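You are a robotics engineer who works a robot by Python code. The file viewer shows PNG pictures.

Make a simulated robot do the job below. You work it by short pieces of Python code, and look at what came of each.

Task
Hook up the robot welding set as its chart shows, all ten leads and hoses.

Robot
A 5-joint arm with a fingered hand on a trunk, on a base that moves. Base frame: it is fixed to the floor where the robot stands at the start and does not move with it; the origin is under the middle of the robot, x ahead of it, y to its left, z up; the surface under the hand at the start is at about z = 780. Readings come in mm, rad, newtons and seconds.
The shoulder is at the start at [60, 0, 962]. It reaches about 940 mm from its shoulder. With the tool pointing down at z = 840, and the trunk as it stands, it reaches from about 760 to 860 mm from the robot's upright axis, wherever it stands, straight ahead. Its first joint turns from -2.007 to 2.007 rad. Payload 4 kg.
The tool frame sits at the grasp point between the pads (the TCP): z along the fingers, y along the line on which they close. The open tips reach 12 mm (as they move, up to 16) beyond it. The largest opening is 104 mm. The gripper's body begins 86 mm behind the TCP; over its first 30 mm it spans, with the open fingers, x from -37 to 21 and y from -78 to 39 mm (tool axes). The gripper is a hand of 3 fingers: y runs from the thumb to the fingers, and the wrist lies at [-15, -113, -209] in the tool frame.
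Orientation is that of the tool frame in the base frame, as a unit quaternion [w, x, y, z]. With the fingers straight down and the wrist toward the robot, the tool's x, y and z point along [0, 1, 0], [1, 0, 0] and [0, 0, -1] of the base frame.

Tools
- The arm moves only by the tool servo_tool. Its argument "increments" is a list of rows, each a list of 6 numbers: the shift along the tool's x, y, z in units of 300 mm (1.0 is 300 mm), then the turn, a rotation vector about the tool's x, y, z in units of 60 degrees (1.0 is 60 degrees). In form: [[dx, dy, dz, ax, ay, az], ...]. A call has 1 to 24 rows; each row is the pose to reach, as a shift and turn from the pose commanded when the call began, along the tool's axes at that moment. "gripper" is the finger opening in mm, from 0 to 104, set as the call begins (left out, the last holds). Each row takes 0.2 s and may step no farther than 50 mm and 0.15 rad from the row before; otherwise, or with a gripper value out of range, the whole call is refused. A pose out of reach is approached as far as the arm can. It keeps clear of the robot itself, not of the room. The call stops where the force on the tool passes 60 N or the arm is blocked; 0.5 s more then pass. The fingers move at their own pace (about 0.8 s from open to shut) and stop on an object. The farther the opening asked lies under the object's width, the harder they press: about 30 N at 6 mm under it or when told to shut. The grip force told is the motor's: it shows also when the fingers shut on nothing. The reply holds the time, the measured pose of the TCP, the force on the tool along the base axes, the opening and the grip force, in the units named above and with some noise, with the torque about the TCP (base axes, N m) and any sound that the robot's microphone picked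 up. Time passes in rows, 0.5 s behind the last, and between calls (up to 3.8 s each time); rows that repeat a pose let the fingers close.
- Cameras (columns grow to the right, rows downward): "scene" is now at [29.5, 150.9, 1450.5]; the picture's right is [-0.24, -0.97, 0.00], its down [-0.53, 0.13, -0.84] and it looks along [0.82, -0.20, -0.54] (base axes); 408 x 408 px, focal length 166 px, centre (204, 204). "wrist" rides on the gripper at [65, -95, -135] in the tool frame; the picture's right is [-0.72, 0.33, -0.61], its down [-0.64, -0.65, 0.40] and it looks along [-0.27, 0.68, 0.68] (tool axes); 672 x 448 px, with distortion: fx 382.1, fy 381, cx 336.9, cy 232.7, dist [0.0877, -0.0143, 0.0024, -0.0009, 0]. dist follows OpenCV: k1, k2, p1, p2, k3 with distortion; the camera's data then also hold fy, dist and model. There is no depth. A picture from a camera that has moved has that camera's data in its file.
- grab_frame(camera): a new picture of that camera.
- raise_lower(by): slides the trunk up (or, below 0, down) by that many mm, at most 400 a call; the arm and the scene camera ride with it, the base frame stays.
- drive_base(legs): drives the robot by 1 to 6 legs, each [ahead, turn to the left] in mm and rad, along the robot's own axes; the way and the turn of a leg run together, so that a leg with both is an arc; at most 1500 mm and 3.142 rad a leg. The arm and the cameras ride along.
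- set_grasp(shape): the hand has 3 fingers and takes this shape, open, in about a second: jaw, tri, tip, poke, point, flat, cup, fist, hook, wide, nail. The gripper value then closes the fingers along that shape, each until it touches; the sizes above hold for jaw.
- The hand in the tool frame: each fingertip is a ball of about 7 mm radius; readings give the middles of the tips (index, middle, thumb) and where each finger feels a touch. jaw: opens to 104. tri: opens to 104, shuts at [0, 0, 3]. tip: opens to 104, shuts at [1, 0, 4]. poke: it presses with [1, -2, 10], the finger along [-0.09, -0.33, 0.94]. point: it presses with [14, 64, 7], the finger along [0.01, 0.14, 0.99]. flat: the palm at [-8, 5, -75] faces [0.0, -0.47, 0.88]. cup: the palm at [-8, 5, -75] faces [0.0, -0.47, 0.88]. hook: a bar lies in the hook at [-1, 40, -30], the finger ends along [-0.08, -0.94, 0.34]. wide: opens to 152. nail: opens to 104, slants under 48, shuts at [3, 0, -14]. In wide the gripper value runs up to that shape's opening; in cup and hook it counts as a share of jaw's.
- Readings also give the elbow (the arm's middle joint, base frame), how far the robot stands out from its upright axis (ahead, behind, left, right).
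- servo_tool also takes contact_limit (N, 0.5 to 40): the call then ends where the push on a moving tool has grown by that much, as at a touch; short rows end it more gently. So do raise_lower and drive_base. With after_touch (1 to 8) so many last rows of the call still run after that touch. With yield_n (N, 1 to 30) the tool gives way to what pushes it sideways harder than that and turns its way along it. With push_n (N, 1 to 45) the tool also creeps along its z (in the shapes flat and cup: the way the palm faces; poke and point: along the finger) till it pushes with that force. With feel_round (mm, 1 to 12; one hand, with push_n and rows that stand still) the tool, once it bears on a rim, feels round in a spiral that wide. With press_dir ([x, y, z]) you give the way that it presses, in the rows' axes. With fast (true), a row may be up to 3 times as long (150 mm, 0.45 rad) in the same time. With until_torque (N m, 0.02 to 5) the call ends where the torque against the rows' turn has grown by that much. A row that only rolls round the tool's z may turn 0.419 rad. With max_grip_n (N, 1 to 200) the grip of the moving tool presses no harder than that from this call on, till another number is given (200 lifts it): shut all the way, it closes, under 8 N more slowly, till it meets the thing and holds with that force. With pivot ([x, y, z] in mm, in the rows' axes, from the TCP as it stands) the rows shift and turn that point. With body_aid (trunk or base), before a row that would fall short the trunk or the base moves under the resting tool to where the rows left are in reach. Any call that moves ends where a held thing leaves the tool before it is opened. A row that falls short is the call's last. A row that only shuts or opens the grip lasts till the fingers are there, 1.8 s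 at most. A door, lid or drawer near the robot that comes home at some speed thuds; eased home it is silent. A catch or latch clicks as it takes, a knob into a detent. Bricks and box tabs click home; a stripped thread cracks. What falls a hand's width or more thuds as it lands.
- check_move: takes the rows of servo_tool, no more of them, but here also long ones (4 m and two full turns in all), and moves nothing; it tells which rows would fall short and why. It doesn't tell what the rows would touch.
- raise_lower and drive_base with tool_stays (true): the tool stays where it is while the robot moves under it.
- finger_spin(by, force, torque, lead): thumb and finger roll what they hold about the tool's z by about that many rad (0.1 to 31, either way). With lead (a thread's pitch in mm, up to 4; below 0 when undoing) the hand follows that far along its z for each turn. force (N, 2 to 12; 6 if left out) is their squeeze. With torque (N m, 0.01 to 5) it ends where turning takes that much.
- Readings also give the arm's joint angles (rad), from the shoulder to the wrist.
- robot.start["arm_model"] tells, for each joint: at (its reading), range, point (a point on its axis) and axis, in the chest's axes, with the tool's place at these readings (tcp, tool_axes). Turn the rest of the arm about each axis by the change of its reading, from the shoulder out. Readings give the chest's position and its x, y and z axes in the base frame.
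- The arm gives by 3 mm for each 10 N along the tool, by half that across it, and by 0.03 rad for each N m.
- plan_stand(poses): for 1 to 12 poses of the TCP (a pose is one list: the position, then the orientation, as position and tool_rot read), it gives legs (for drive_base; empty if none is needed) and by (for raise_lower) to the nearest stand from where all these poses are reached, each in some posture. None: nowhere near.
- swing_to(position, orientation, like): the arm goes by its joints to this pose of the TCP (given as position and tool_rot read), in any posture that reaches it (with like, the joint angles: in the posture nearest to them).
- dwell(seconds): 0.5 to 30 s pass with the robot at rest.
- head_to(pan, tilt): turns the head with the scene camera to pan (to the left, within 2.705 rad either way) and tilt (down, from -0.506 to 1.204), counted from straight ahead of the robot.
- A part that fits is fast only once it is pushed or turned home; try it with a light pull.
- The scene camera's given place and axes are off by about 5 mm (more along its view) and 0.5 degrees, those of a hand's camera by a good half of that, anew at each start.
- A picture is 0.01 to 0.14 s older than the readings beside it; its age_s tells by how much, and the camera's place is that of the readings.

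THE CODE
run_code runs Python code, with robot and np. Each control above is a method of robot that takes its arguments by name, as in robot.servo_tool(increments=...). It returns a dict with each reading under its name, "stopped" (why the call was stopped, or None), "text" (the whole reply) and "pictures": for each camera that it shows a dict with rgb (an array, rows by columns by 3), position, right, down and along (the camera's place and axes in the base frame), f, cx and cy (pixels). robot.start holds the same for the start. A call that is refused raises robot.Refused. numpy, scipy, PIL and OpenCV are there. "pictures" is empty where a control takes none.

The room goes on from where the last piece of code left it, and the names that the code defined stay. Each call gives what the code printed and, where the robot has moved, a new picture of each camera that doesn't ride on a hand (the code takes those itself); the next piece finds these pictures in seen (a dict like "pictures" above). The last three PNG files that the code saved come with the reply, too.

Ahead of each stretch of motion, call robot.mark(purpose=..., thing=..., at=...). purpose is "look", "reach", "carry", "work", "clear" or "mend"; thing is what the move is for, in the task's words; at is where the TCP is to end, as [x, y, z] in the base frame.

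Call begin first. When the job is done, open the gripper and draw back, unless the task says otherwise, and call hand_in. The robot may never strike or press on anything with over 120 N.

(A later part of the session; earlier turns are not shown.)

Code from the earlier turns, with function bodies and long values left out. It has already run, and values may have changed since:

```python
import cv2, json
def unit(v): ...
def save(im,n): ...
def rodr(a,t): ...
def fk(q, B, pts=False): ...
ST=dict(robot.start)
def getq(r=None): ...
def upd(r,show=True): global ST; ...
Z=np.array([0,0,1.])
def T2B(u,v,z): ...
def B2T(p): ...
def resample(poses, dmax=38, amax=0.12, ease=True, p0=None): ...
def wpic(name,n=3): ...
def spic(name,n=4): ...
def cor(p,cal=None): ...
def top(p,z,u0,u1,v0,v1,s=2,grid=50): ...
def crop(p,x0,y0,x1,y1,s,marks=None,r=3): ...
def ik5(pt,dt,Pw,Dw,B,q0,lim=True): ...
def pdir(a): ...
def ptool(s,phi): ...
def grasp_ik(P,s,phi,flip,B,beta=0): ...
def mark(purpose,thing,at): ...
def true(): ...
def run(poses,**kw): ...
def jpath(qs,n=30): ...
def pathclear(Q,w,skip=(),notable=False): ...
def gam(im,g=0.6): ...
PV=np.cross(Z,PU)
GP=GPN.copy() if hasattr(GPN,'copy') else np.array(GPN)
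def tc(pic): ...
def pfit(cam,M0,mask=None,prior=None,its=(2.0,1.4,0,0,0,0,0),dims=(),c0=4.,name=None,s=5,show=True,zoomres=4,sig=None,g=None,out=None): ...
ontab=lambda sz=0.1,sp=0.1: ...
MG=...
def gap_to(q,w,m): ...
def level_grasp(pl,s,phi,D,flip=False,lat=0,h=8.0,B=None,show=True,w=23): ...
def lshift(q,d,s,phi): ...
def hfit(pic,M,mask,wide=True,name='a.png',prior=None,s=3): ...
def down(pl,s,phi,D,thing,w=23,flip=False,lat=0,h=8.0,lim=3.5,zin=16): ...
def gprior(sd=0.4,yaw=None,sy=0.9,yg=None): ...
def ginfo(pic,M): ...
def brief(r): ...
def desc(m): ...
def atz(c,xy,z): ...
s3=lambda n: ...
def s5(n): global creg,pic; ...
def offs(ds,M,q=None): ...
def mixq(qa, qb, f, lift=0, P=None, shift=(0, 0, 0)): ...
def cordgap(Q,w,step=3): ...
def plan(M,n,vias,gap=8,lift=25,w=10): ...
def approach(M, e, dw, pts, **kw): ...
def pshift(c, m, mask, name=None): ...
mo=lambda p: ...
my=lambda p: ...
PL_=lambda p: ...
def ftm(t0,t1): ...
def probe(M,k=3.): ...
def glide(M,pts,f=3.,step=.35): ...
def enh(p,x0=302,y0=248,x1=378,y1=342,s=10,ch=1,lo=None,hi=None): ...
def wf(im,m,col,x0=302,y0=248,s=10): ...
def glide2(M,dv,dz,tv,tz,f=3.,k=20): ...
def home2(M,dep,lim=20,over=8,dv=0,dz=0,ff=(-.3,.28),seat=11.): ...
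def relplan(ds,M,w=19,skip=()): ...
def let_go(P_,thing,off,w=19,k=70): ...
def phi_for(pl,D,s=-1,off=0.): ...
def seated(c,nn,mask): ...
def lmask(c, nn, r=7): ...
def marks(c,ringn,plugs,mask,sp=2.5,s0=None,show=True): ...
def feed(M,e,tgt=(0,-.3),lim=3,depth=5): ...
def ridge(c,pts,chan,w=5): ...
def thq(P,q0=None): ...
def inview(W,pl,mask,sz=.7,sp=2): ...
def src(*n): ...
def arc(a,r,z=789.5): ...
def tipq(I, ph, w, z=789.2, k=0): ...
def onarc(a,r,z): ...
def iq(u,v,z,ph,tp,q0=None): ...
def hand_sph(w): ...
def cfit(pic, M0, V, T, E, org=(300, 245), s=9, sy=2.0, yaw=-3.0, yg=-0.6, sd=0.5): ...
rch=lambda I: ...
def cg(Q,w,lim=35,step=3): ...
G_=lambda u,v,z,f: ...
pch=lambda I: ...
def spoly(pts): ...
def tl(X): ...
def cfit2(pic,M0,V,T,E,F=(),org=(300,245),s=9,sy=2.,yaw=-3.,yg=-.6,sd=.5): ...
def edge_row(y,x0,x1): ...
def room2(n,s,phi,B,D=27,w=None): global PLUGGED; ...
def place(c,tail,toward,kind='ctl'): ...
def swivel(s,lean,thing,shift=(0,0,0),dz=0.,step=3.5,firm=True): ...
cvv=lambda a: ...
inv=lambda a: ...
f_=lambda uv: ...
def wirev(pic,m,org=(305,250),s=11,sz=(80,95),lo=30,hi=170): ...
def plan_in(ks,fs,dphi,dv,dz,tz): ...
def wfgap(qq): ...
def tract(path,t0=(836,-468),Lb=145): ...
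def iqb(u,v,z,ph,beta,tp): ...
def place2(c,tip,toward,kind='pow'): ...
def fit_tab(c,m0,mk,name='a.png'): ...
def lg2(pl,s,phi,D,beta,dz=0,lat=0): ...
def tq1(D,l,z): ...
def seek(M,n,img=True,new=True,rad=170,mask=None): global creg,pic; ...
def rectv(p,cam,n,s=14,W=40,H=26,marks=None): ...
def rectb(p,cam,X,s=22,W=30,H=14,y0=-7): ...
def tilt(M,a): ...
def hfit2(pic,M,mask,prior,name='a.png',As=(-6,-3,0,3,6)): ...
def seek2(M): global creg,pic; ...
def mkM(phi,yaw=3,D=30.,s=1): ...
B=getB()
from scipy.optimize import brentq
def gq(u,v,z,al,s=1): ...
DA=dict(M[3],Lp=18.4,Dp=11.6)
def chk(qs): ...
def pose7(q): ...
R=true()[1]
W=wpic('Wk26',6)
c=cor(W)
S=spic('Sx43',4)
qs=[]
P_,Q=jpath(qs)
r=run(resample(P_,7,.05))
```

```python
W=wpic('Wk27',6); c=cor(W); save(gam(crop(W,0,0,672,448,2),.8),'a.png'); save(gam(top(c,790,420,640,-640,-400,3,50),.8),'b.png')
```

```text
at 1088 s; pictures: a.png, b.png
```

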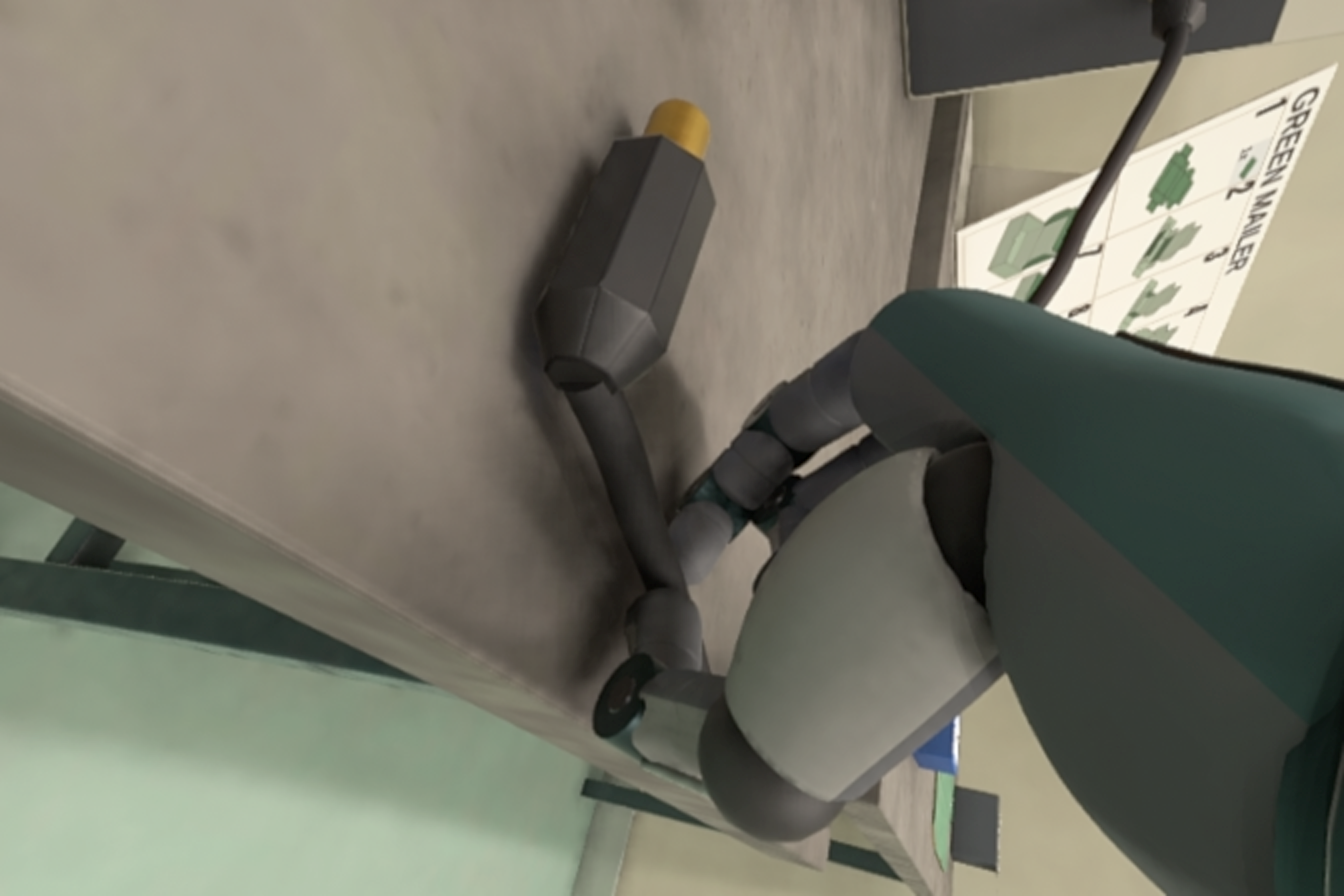

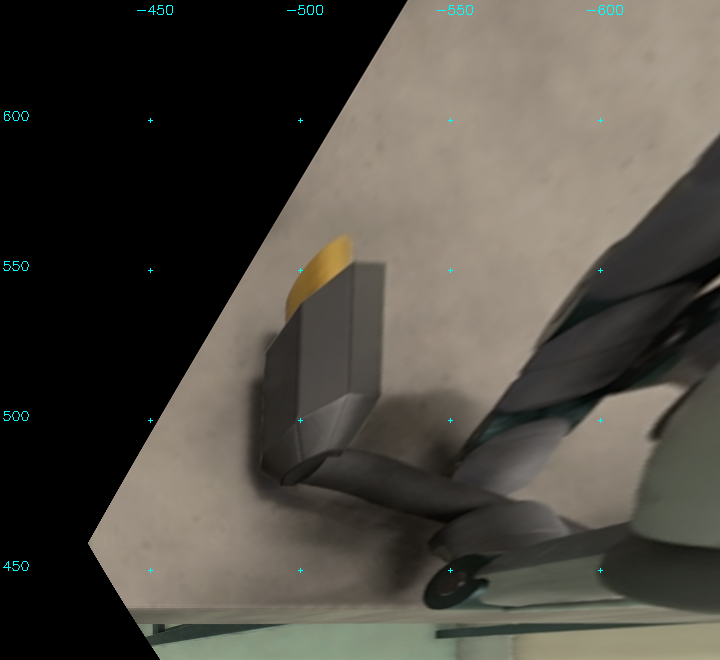

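```python
d=pdir(0); C=T2B(483,-501,790.5)+d*46.5; plA=(C,d,Z,DA); print(phi_for(plA,30,1))
qg=level_grasp(plA,1,27,30,w=27); qh=lshift(qg,Z*36,1,27)
q0=getq(); q1=mixq(q0,q0,0,lift=7); q2=mixq(q0,qh,.1,P=(474,-566,822)); q3=mixq(q0,qh,.6,P=(490,-532,838))
P_,Q=jpath([q1,q2,q3,qh]); print(pathclear(Q,27),cg(Q,27),min(gap_to(q,27,plA) for q in Q[::3])); chk([q1,q2,q3,qh,qg])
p,R=true(); mark('reach','black plug (the loose one)',fk(qg,B)[0])
r=run([(p+Z*1.5,R),(p+Z*2,R)]+resample(P_[12:45],8,.06,ease=False)+resample(P_[44:],24,.13),gripper=27,max_grip_n=200)
```

```text
33.90097666922515
phi 27 e 0.0 off 5.7 q [ 1.22  1.61  2.29 -1.53  0.7 ] own (-2.6, 14) [('RB_GAS', 325.7, 2), ('WF_CRASH', 327.1, 54)]
[('table', 1.6, (0, 0)), ('RB_GAS', 303.7, (6, 13)), ('RB_SENSOR', 310.3, (41, 18))] {} (23.1, 24)
every row is in reach
fingertips at the last pose, as now bent (base frame): [[622.0, -355.0, 790.0], [588.0, -357.0, 824.0], [613.0, -337.0, 790.0]]
t 1092.3 stop None T [ 503.8 -504.4  811.4] F [-0.4  0.4  0.1] w 27.5 ff 0.2 q [ 1.22  1.52  2.39 -1.55  0.7 ]
at 1092 s; pictures: scene
```

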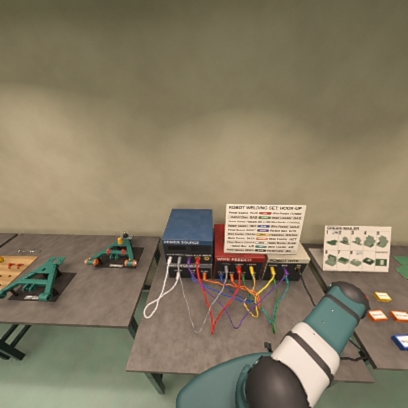

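```python
W=wpic('Wk28',6); c=cor(W); save(gam(crop(W,0,0,672,448,2,marks=[C,C+d*18.4,C-d*46.5]),.8),'a.png'); save(gam(top(c,790,420,640,-640,-400,3,50),.8),'b.png')
```

```text
at 1092 s; pictures: a.png, b.png
```

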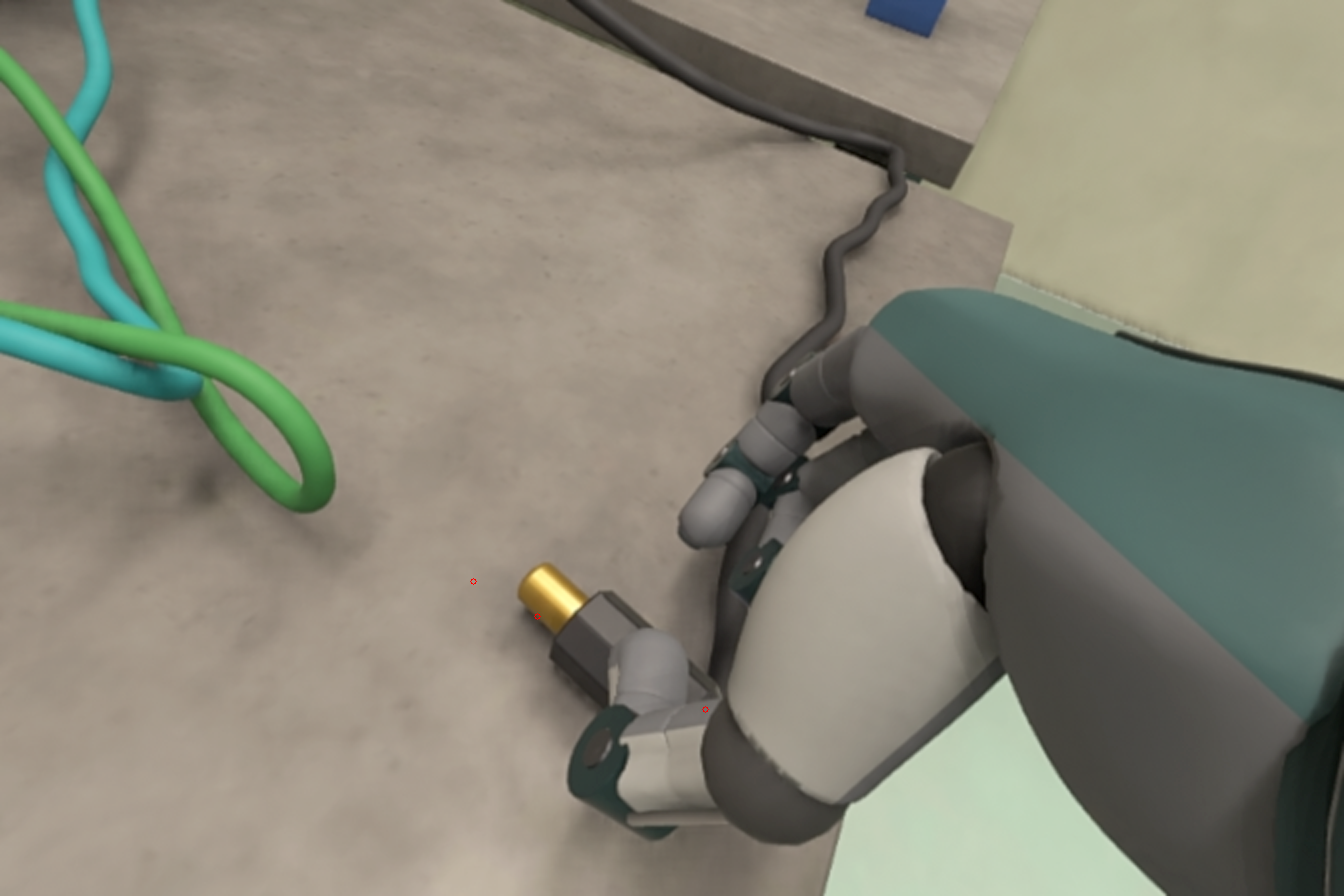

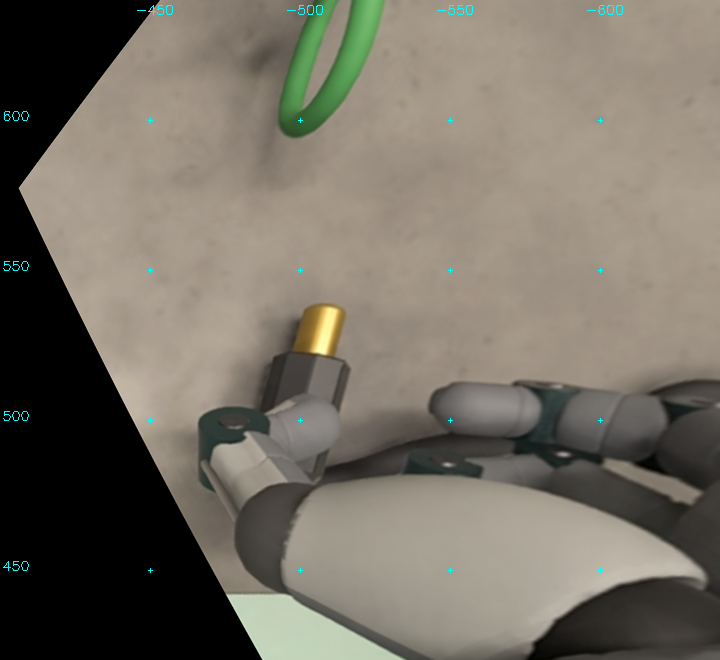

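```python
mk=np.ones((448,672),np.float32); mk[:260]=0; mk[:,352:]=0; mk[:,:230]=0
cv2.fillPoly(mk,[np.array([[606,660],[620,630],[650,622],[680,636],[692,670],[692,700],[730,690],[730,860],[560,860],[560,760],[600,705]])//2],0)
m0=place2(c,(536,577),(650,705)); m0=(m0[0],m0[1],m0[2],DA); plA=fit_tab(c,m0,mk)
for xy in ((727,670),(730,600),(745,540),(775,390),(830,325),(835,255),(895,195),(890,150)): print(xy,atz(c,xy,785))
```

```text
0.68 mid [ 499.9 -497.7  790.8] ang -16.9 pitch -2.9 tip [ 537. -509.  789.] tail [ 475. -490.  792.] roll 3.0
(727, 670) (np.float64(480.0), np.float64(-515.0), np.float64(785.0))
(730, 600) (np.float64(488.0), np.float64(-536.0), np.float64(785.0))
(745, 540) (np.float64(492.0), np.float64(-559.0), np.float64(785.0))
(775, 390) (np.float64(508.0), np.float64(-633.0), np.float64(785.0))
(830, 325) (np.float64(502.0), np.float64(-689.0), np.float64(785.0))
(835, 255) (np.float64(517.0), np.float64(-746.0), np.float64(785.0))
(895, 195) (np.float64(507.0), np.float64(-832.0), np.float64(785.0))
(890, 150) (np.float64(524.0), np.float64(-887.0), np.float64(785.0))
at 1092 s; pictures: a.png
```

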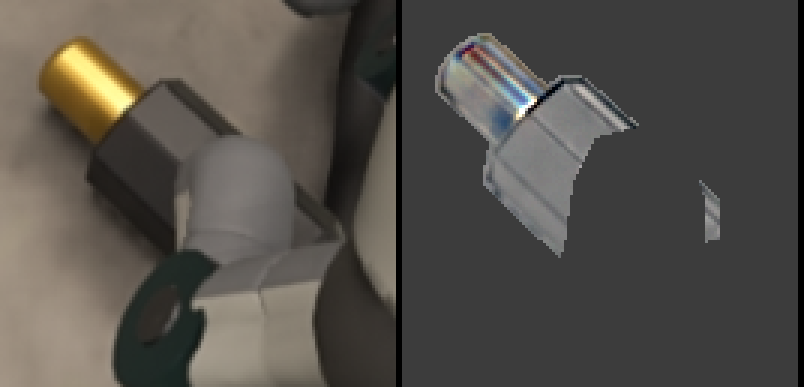

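```python
IT=np.array([5,33.5,3.5]); TL=np.array([475,-490.])
def qtip(pt,u,v,z,f=20,q0=None): return ik5(pt,ptool(1,f)[1],T2B(u,v,z),Z,B,getq() if q0 is None else q0)[0]
def arcpt(az,off,rad=55.5): a=np.radians(az); return TL+rad*np.array([np.cos(a),np.sin(a)])+off*np.array([np.sin(a),-np.cos(a)])
s0=arcpt(-17,18.5); q1=qtip(IT,*s0,815); print(s0,B2T(true()[0]+true()[1]@IT).round())
mark('work','black plug: turn it by its pin',fk(qtip(IT,*arcpt(13,12.3),790.5),B)[0])
P_,Q=jpath([q1]); r=run(resample(P_,9,.05),gripper=52)
p,R=true(); print([ (R.T@(np.array(t)-p)).round(1) for t in r['fingertips']] if np.linalg.norm(r['fingertips'][0])>200 else r['fingertips'])
```

```text
[ 522.666 -523.918] [ 512. -536.  810.]
t 1093.9 stop None T [ 510.4 -492.6  817.5] F [ 0.2  0.3 -0.7] w 52.2 ff 0.1 q [ 1.17  1.43  2.43 -1.44  0.55]
[[-0.5, 33.2, -10.7], [-8.7, -4.3, -48.0], [-0.1, -34.1, -12.1]]
at 1094 s; pictures: scene
```

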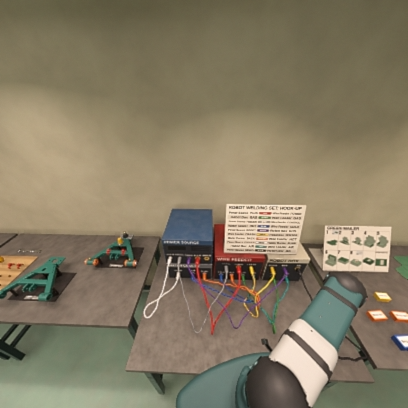

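```python
IT=np.array([-.3,33.2,-10.7]); f=15
qs=[qtip(IT,*arcpt(-17,19,56),812,f),qtip(IT,*arcpt(-17,18,56),797,f),qtip(IT,*arcpt(-15,15,56),793.5,f)]+[qtip(IT,*arcpt(a,12,56),793.5,f) for a in (-8,3,13.5)]
P_,Q=jpath(qs); print(pathclear(Q,52),cg(Q,52)); r=run(resample(P_[:31],10,.05,ease=False)+resample(P_[30:],4,.05),contact_limit=4)
W=wpic('Wk29',4); c=cor(W); save(gam(crop(W,0,0,672,448,2),.8),'a.png'); save(gam(top(c,790,420,640,-600,-380,3,50),.8),'b.png')
```

```text
[('table', 9.1, (0, 118)), ('WF_AIR', 288.4, (6, 180)), ('RB_GAS', 289.3, (5, 158))] {}
t 1098.5 stop None T [ 519.9 -457.8  783.8] F [-0.2 -0.5 -0.2] w 52.2 ff 0.1 q [ 1.04  1.52  2.36 -1.43  0.42]
at 1099 s; pictures: scene, a.png, b.png
```

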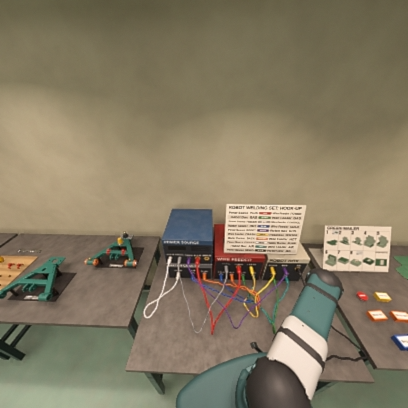

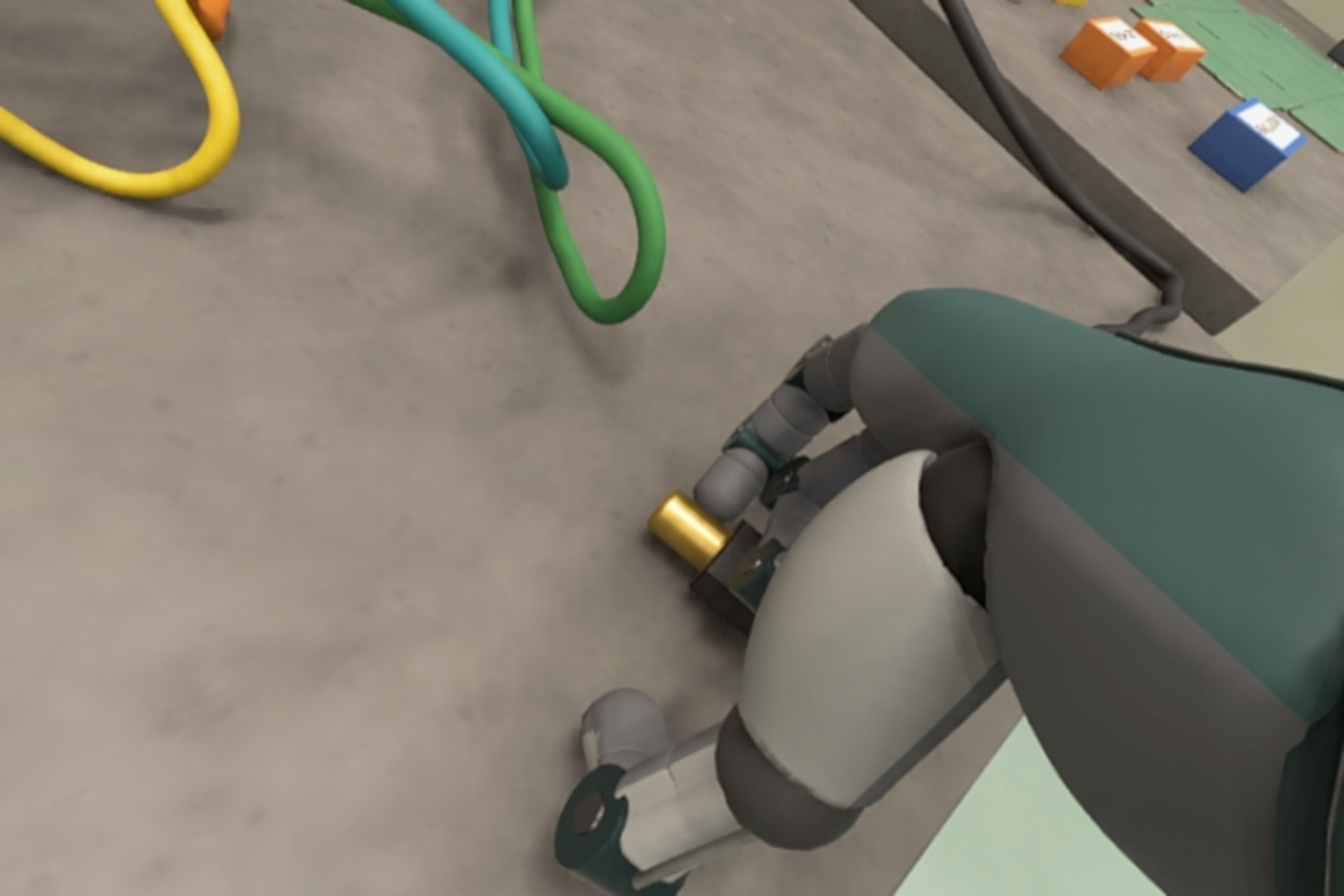

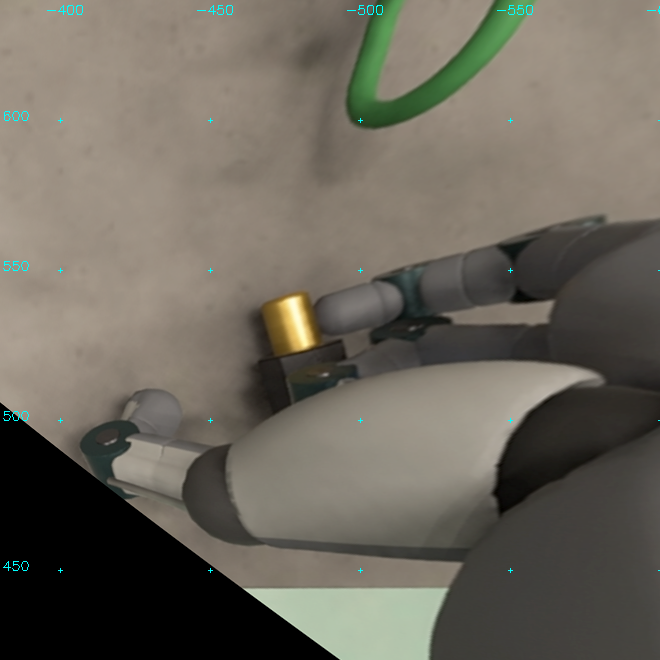

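```python
d=pdir(13); C=T2B(540,-475,790.5)-d*18.4; plA=(C,d,Z,DA); f=phi_for(plA,30,1); print(f)
qg=level_grasp(plA,1,f,30,w=27); qh=lshift(qg,Z*24,1,f)
q1=qtip(IT,*arcpt(13.5,15,56),803,15); q2=qtip(IT,*arcpt(13.5,20,50),814,16)
P_,Q=jpath([q1,q2,qh]); print(pathclear(Q,40),[gap_to(q,40,plA)[0] for q in Q[::10]])
mark('reach','black plug (the loose one)',fk(qg,B)[0])
r=run(resample(P_[:61],7,.05,ease=False)+resample(P_[60:],12,.05),gripper=27)
```

```text
20.53377109653049
phi 20.53377109653049 e 0.0 off -0.0 q [ 1.2   1.58  2.33 -1.49  0.56] own (-1.9, 14) [('RB_GAS', 327.2, 6), ('WF_POWER', 330.0, 54)]
[('table', 10.0, (0, 0)), ('WF_AIR', 288.7, (6, 13)), ('RB_GAS', 290.8, (6, 19))] [-5.3, 0.2, 4.5, 8.9, 12.6, 14.6, 17.0, 19.1, 19.8, 17.6]
t 1101.0 stop None T [ 494.1 -484.5  798.2] F [ 0.6 -0.1 -0.3] w 27.5 ff 0.1 q [ 1.19  1.53  2.4  -1.51  0.55]
at 1101 s; pictures: scene
```

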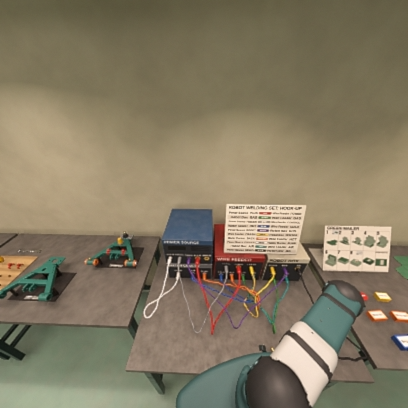

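```python
W=wpic('Wk30',6); c=cor(W); save(gam(crop(W,168,200,504,448,4,marks=[C,C+d*18.4,C-d*46.5]),.8),'b.png')
mk=np.ones((448,672),np.float32); mk[:260]=0; mk[:,358:]=0; mk[:,:200]=0
cv2.fillPoly(mk,[np.array([[606,660],[620,630],[650,622],[680,636],[692,670],[692,700],[730,690],[730,860],[560,860],[560,760],[600,705]])//2],0); cv2.circle(mk,(353,259),20,0,-1)
plA=fit_tab(c,plA,mk); plA=inview(W,plA,mk); print(phi_for(plA,30,1))
```

```text
1.02 mid [ 502.5 -483.3  790.9] ang 18.3 pitch -3.8 tip [ 539. -471.  788.] tail [ 478. -491.  793.] roll 31.0
0.82 mid [ 502.4 -482.5  790.1] ang 20.8 pitch -4.6 tip [ 538. -469.  787.] tail [ 478. -492.  792.] D 33.8 axis [-6.8  2.9  6.4] yaw -7.5
13.986784835284023
at 1101 s; pictures: b.png, a.png
```

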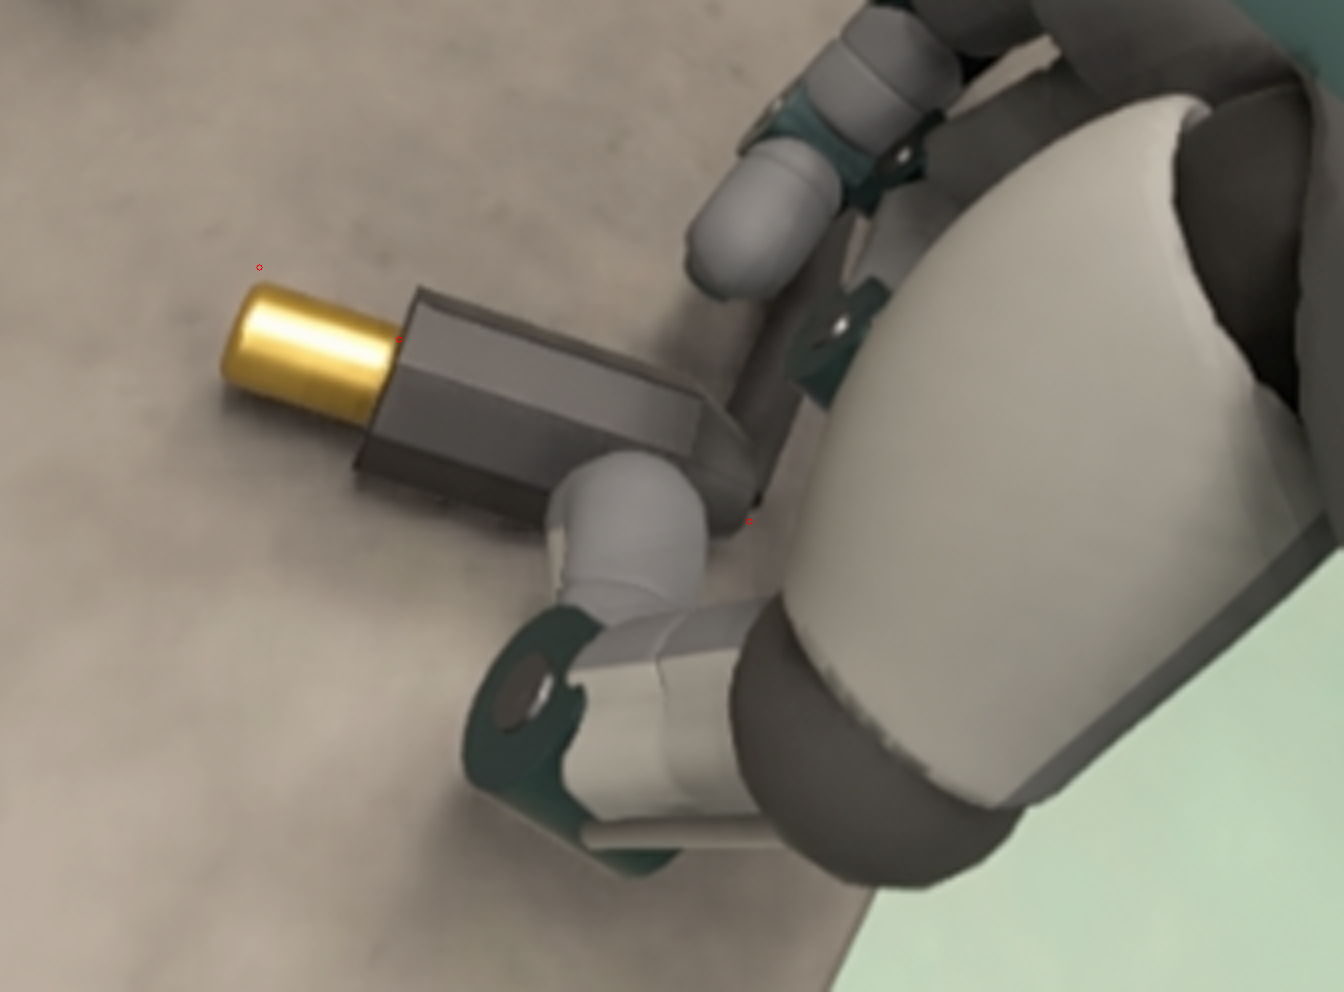

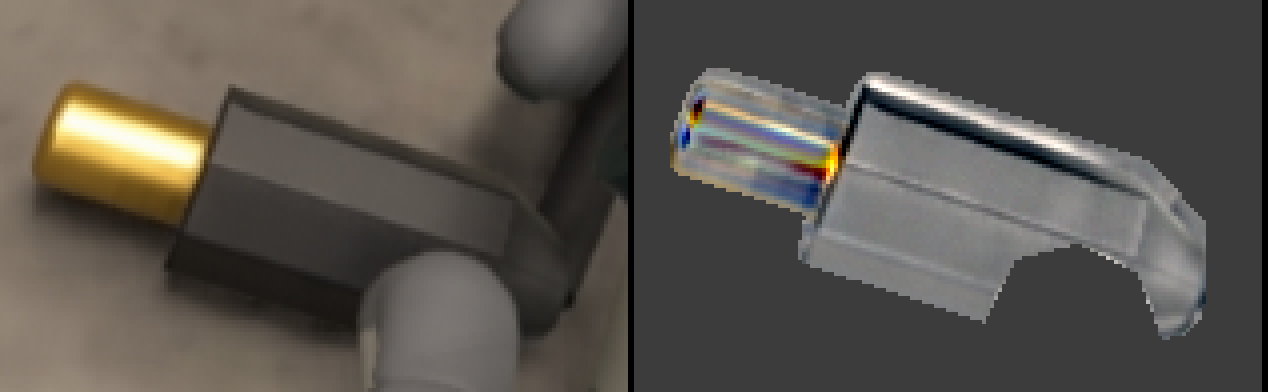

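```python
out=[]
for az in (17,23):
  for ro in (0,11,22,33):
    dd=pdir(az); m0=(T2B(502,-483,791)+dd*20+PV*1.5,dd,rodr(dd,np.radians(ro))@Z,DA)
    m,cost=pfit(c,m0,mk,prior=ontab(1.2,3),its=(2,1.4,1,1,0,0,0,0,0),show=False); out.append((cost,m)); print(az,ro,round(cost,2),desc(m),'roll',round(np.degrees(np.arctan2(m[2]@np.cross(Z,m[1]),m[2][2]))%45,1))
out.sort(key=lambda x:x[0]); plA=inview(W,out[0][1],mk,sz=1.2,sp=3); print(phi_for(plA,30,1))
```

```text
17 0 0.62 mid [ 502.1 -481.7  789.2] ang 20.9 pitch -4.4 tip [ 538. -468.  786.] tail [ 478. -491.  791.] roll 1.0
17 11 0.79 mid [ 503.  -484.   791.1] ang 20.6 pitch -5.5 tip [ 539. -471.  787.] tail [ 479. -493.  794.] roll 16.3
17 22 0.62 mid [ 502.1 -481.7  789.2] ang 20.8 pitch -4.6 tip [ 538. -468.  786.] tail [ 478. -491.  791.] roll 1.1
17 33 0.62 mid [ 502.1 -481.7  789.2] ang 21.1 pitch -4.3 tip [ 538. -468.  786.] tail [ 478. -491.  791.] roll 0.8
23 0 0.62 mid [ 502.1 -481.7  789.3] ang 21.2 pitch -4.2 tip [ 538. -468.  786.] tail [ 478. -491.  791.] roll 0.9
23 11 0.62 mid [ 502.1 -481.7  789.3] ang 21.1 pitch -4.3 tip [ 538. -468.  786.] tail [ 478. -491.  791.] roll 0.9
23 22 0.62 mid [ 502.1 -481.7  789.2] ang 21.1 pitch -4.2 tip [ 538. -468.  786.] tail [ 478. -491.  791.] roll 0.9
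23 33 0.62 mid [ 502.1 -481.6  789.3] ang 21.1 pitch -4.3 tip [ 538. -468.  786.] tail [ 478. -491.  791.] roll 0.8
0.62 mid [ 502.1 -481.7  789.3] ang 21.1 pitch -4.3 tip [ 538. -468.  786.] tail [ 478. -491.  791.] D 33.7 axis [-7.1  2.   7.2] yaw -7.8
13.77910641495777
at 1101 s; pictures: a.png
```

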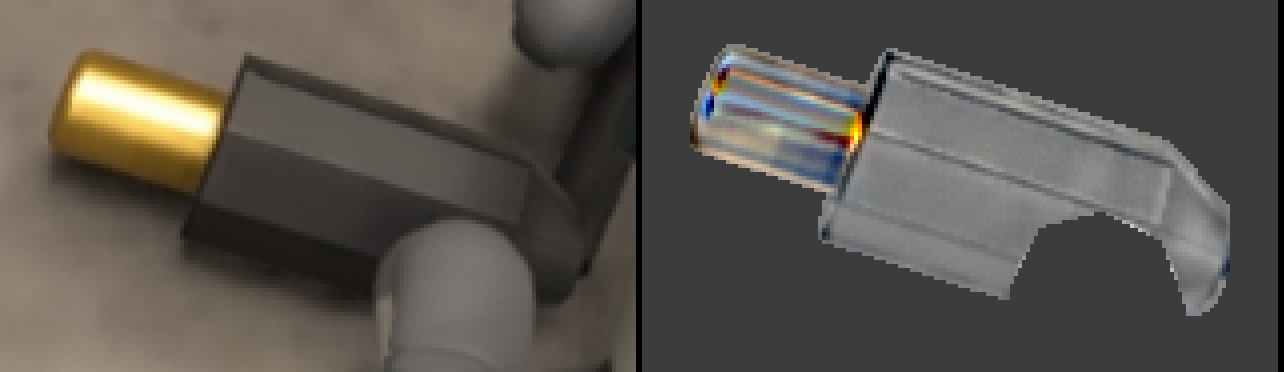

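```python
m,cost=pfit(c,plA,mk,prior=ontab(.3,.3),its=(1.4,1,0,0,0,0,0,0),show=False); print(round(cost,2),desc(m))
tl=m[0]-m[1]*46.5; tl=(tl+plA[0]-plA[1]*46.5)/2; tl[2]=790.5; d=pdir(15); plV=(tl+d*46.5,d,Z,DA); f=phi_for(plV,30,1); print(B2T(tl).round(1),f)
qg=down(plV,1,f,30,'black plug (the loose one)',w=31,zin=14,lim=3)
```

```text
0.64 mid [ 501.8 -481.   790.3] ang 23.7 pitch -0.1 tip [ 537. -466.  790.] tail [ 478. -491.  790.]
[ 477.5 -491.4  790.5] 18.68964679652076
phi 18.68964679652076 e 0.0 off -0.0 q [ 1.19  1.57  2.33 -1.47  0.51] own (-1.6, 14) [('RB_GAS', 323.9, 6), ('WF_POWER', 328.6, 54)]
path [('table', 10.1, (0, 60)), ('RB_GAS', 322.4, (6, 48)), ('WF_POWER', 328.7, (54, 53))]
own (-3.1, 14)
t 1103.3 stop stopped in row 8: the force on the tool changed by as much a T [ 497.3 -487.7  777.8] F [-0.3  0.4 -0.1] w 31.0 ff 0.1 q [ 1.19  1.56  2.33 -1.46  0.52]
left [-0.7  1.7  0.1]
at 1103 s; pictures: scene
```

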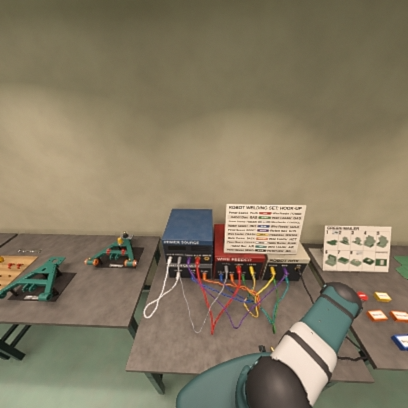

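```python
W=wpic('Wk31',6); c=cor(W); save(gam(crop(W,168,180,504,428,4),.8),'b.png')
mk=np.ones((448,672),np.float32); mk[:230]=0; mk[:,358:]=0; mk[:,:180]=0
cv2.fillPoly(mk,[np.array([[600,670],[614,640],[644,630],[676,644],[688,680],[690,710],[730,690],[730,870],[555,870],[555,765],[596,712]])//2],0); cv2.circle(mk,(355,256),21,0,-1)
m2=inview(W,m,mk,sz=.5,sp=.5); print(B2T(true()[0]+true()[1]@GP).round(1))
```

```text
0.61 mid [ 503.8 -481.7  789.1] ang 23.5 pitch -0.1 tip [ 539. -466.  789.] tail [ 480. -492.  789.] D 31.7 axis [  1.3  -3.4 -12.6] yaw -8.5
[ 494.2 -488.9  790.7]
at 1103 s; pictures: b.png, a.png
```

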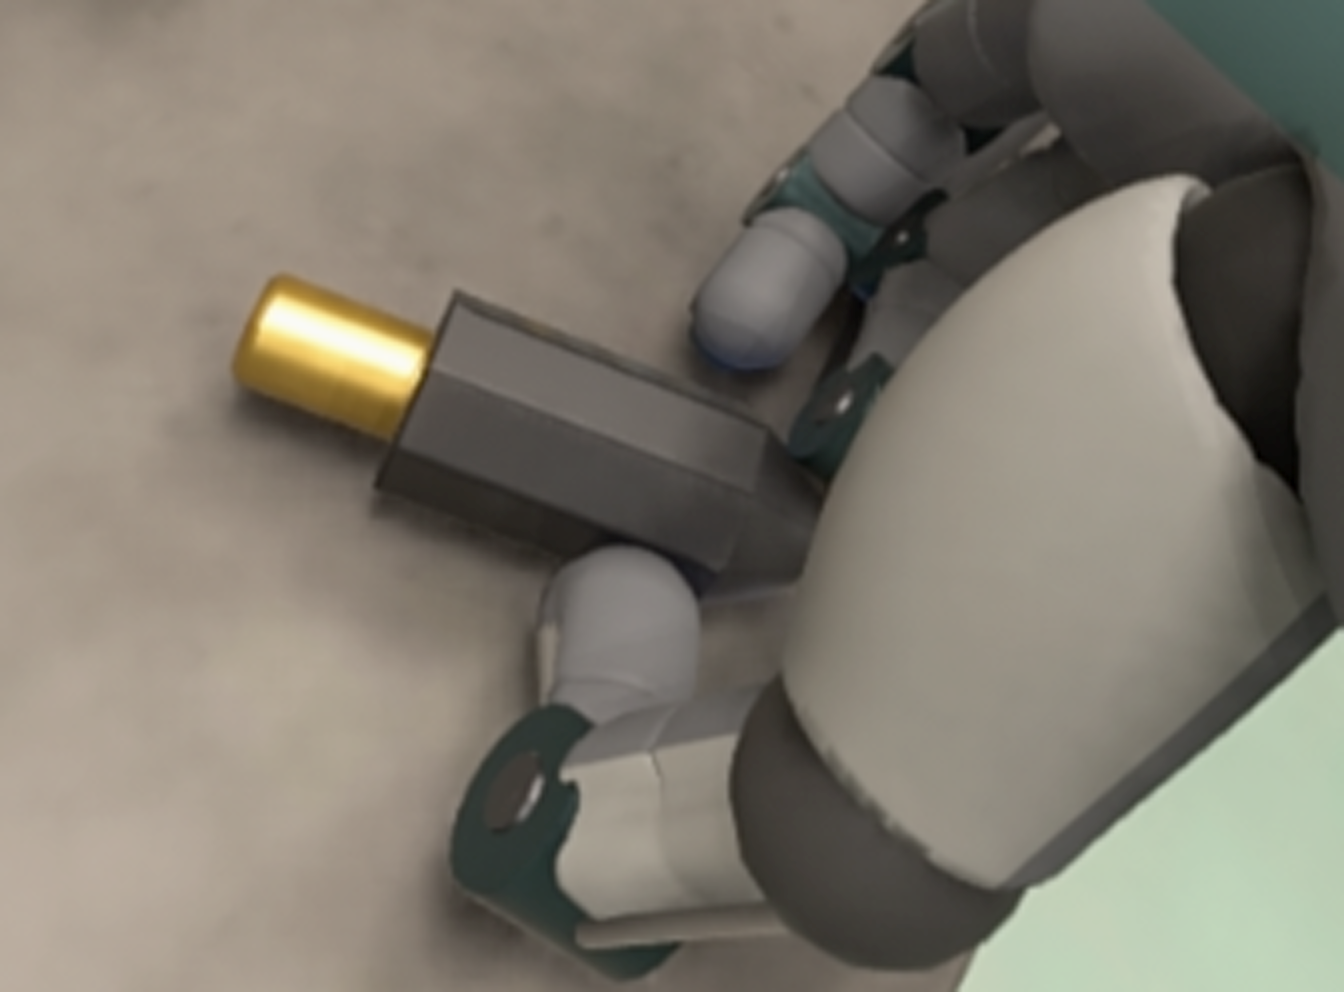

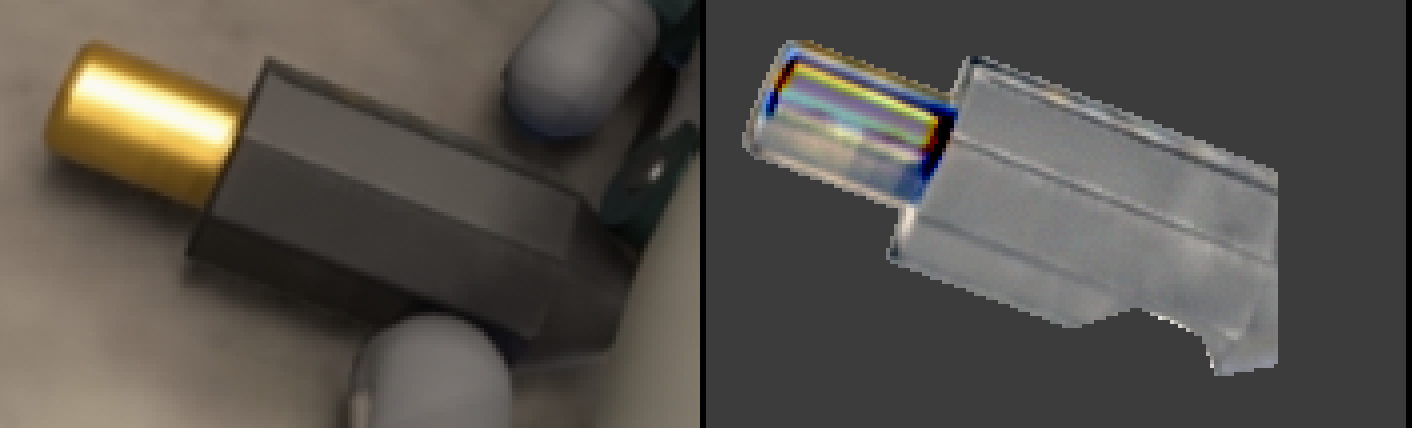

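```python
R=true()[1]; x=[float(a) for a in R.T@(pdir(15)*1.6+Z*.2)/300]+[0.,0.,0.]
r=upd(robot.servo_tool(increments=[x]*4,gripper=2,max_grip_n=200),False); brief(r)
```

```text
t 1105.3 stop None T [ 497.9 -488.1  778.5] F [-0.4 -0.1  0. ] w 10.6 ff 30.2 q [ 1.18  1.56  2.33 -1.46  0.52]
    touch: [[4.2, 8.2, -11.6], -, [3.4, -13.0, -11.0]]
at 1105 s; pictures: scene
```

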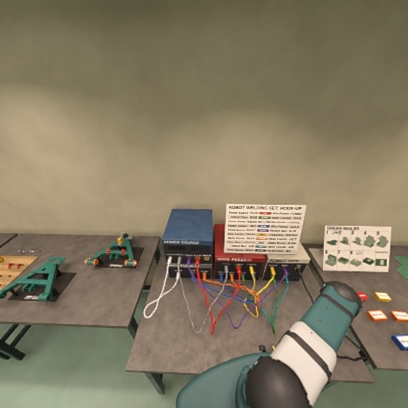

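```python
pic=wpic('Wk32',8); save(gam(crop(pic,168,180,504,428,4),.8),'b.png')
prK=gprior(sd=.3,sy=8,yg=-.5,yaw=0)
M0=mkM(18,yaw=-1,D=30); M0=(M0[0],M0[1],M0[2],DA)
M=hfit(pic,M0,MG,wide=True,prior=prK,name=None); M=hfit2(pic,M,MG,prK)
p,R=true(); print(desc((p+R@M[0],R@M[1],R@M[2],DA)))
```

```text
cost 0.68   A [  2.6  -0.6 -14.2] D 31.6 phi 22.8 yaw 5.2 tip [48.7  0.3  5.1]
   start -6 cost 0.685   A [  2.6  -0.6 -14.1] D 31.6 phi 22.6 yaw 5.1 tip [48.7  0.3  5.1]
   start -3 cost 0.686   A [  2.6  -0.6 -14.1] D 31.6 phi 22.6 yaw 5.1 tip [48.7  0.3  5.2]
   start 0 cost 0.686   A [  2.5  -0.6 -14. ] D 31.6 phi 22.6 yaw 5.2 tip [48.7  0.3  5.2]
   start 3 cost 0.687   A [  2.5  -0.6 -14. ] D 31.6 phi 22.6 yaw 5.2 tip [48.7  0.4  5.2]
   start 6 cost 0.686   A [  2.5  -0.6 -14. ] D 31.6 phi 22.6 yaw 5.2 tip [48.7  0.4  5.2]
   cost 0.69   A [  2.6  -0.6 -14.1] D 31.6 phi 22.7 yaw 5.2 tip [48.7  0.3  5.2]
mid [ 508.1 -484.9  790.7] ang 14.1 pitch -3.7 tip [ 545. -476.  788.] tail [ 483. -491.  792.]
at 1105 s; pictures: b.png, a.png
```

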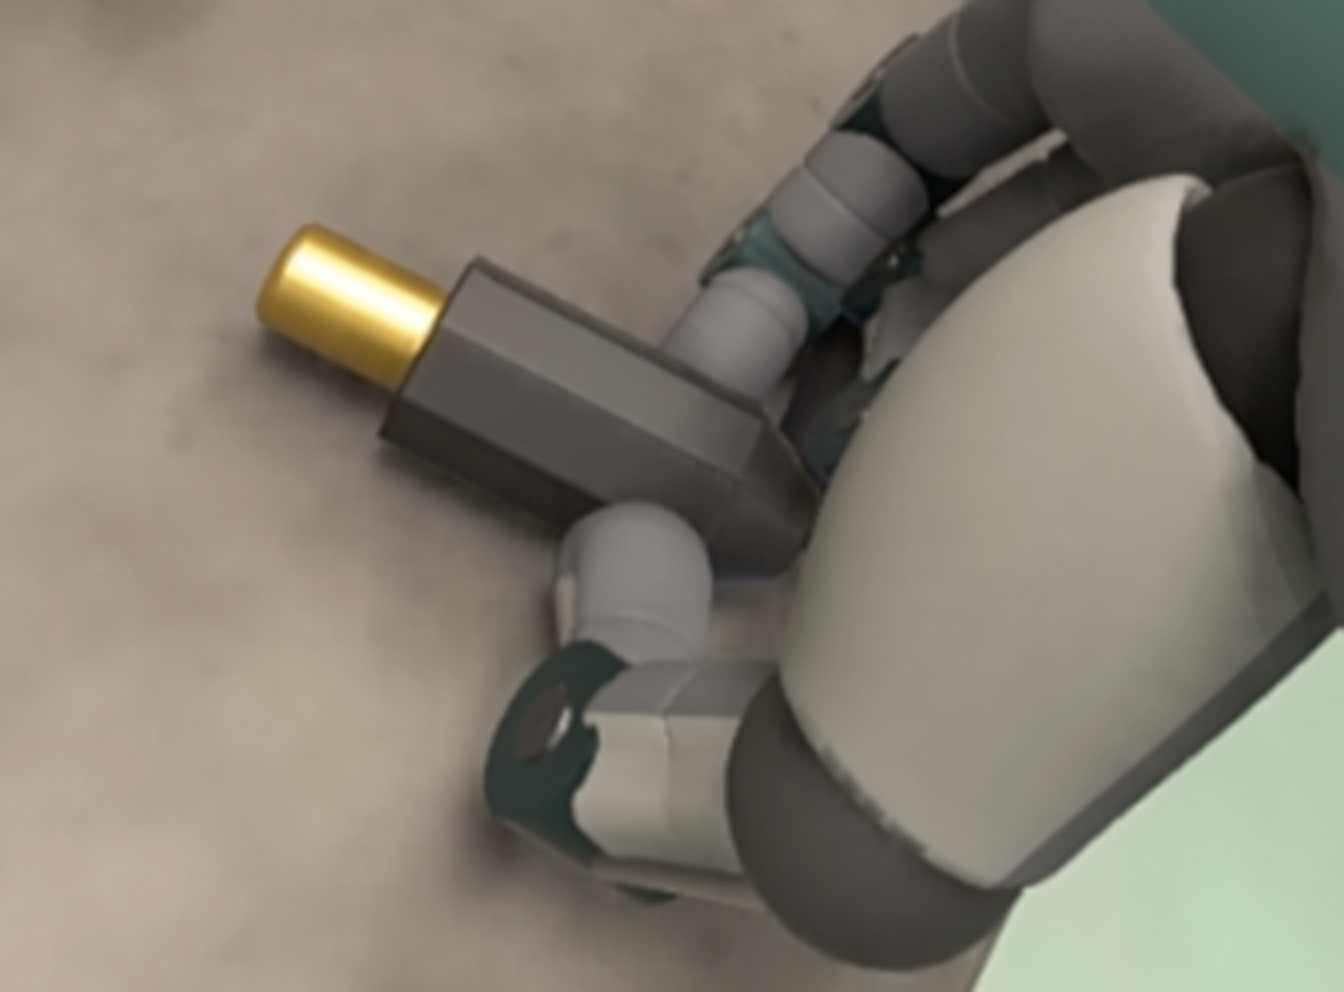

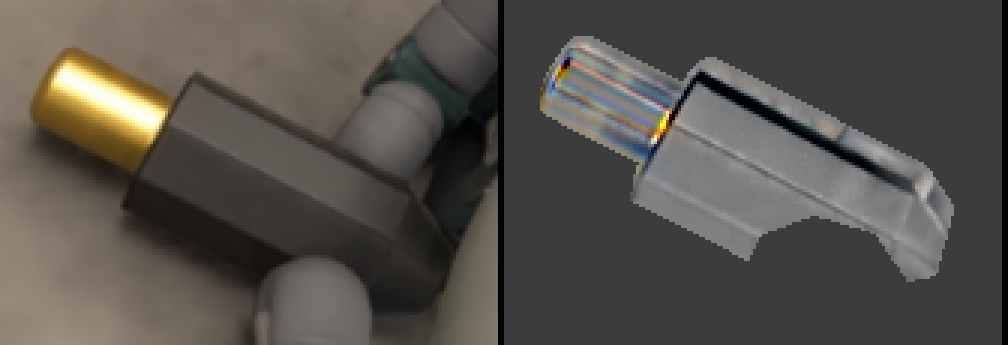

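```python
def hfit3(pic,M,mask,prior,rolls=(0,11,22,33),tilts=(0,),name='a.png'):
    best=[]
    for a in tilts:
      for ro in rolls:
        m=tilt(M,a); m=(m[0],m[1],rodr(m[1],np.radians(ro))@m[2],m[3])
        m,c=pfit(tc(pic),m,mask,prior=prior,its=(1.4,1,1,0,0,0,0,0,0,0),show=False); best.append((c,m)); print('   start',a,ro,'cost',round(c,3),'roll',round(np.degrees(np.arctan2(m[2]@np.cross(m[1],unit(np.cross(m[1],[0,1,0.]))),m[2]@unit(np.cross(m[1],[0,1,0.]))))%45,1),end=''); ginfo(pic,m)
    best.sort(key=lambda x:x[0]); return hfit(pic,best[0][1],mask,wide=False,prior=prior,name=name,s=4)
prA=gprior(sd=1.5,sy=8,yg=-1,yaw=0)
M=hfit3(pic,M,MG,prA,tilts=(0,-4)); print(desc((p+R@M[0],R@M[1],R@M[2],DA))); print([(R.T@(np.array(t)-p)).round(1) for t in ST['fingertips']])
```

```text
start 0 0 cost 0.674 roll 33.6   A [  3.6  -2.3 -16.2] D 31.0 phi 23.9 yaw 6.0 tip [48.7 -0.6  3.8]
   start 0 11 cost 0.673 roll 33.6   A [  3.6  -2.3 -16.3] D 31.0 phi 23.9 yaw 6.0 tip [48.7 -0.6  3.7]
   start 0 22 cost 0.889 roll 37.0   A [ 0.7  3.3 -8.9] D 32.5 phi 20.2 yaw 3.5 tip [48.5  2.8  8.8]
   start 0 33 cost 0.613 roll 40.6   A [ 0.1  2.7 -6.8] D 32.7 phi 19.3 yaw 3.5 tip [48.3  2.3 10.1]
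   start -4 0 cost 0.673 roll 33.6   A [  3.6  -2.3 -16.3] D 31.0 phi 23.9 yaw 6.0 tip [48.7 -0.6  3.7]
   start -4 11 cost 0.673 roll 33.6   A [  3.6  -2.3 -16.3] D 31.0 phi 23.9 yaw 6.1 tip [48.7 -0.7  3.7]
   start -4 22 cost 0.803 roll 34.0   A [ 1.   2.5 -9.8] D 32.4 phi 20.6 yaw 3.9 tip [48.6  2.3  8.1]
   start -4 33 cost 0.65 roll 39.6   A [-0.   3.  -6.4] D 32.7 phi 19.1 yaw 3.7 tip [48.3  2.8 10.3]
   cost 0.51   A [ 0.6  1.5 -8.3] D 32.4 phi 19.5 yaw 3.3 tip [48.5  0.9  8.7]
mid [ 509.4 -486.3  785.2] ang 15.8 pitch -0.5 tip [ 546. -476.  785.] tail [ 484. -493.  785.]
[array([-584.6, -606.2,  636.6]), array([-616. , -600. ,  671.4]), array([-600.6, -581.4,  633.5])]
at 1105 s; pictures: a.png
```

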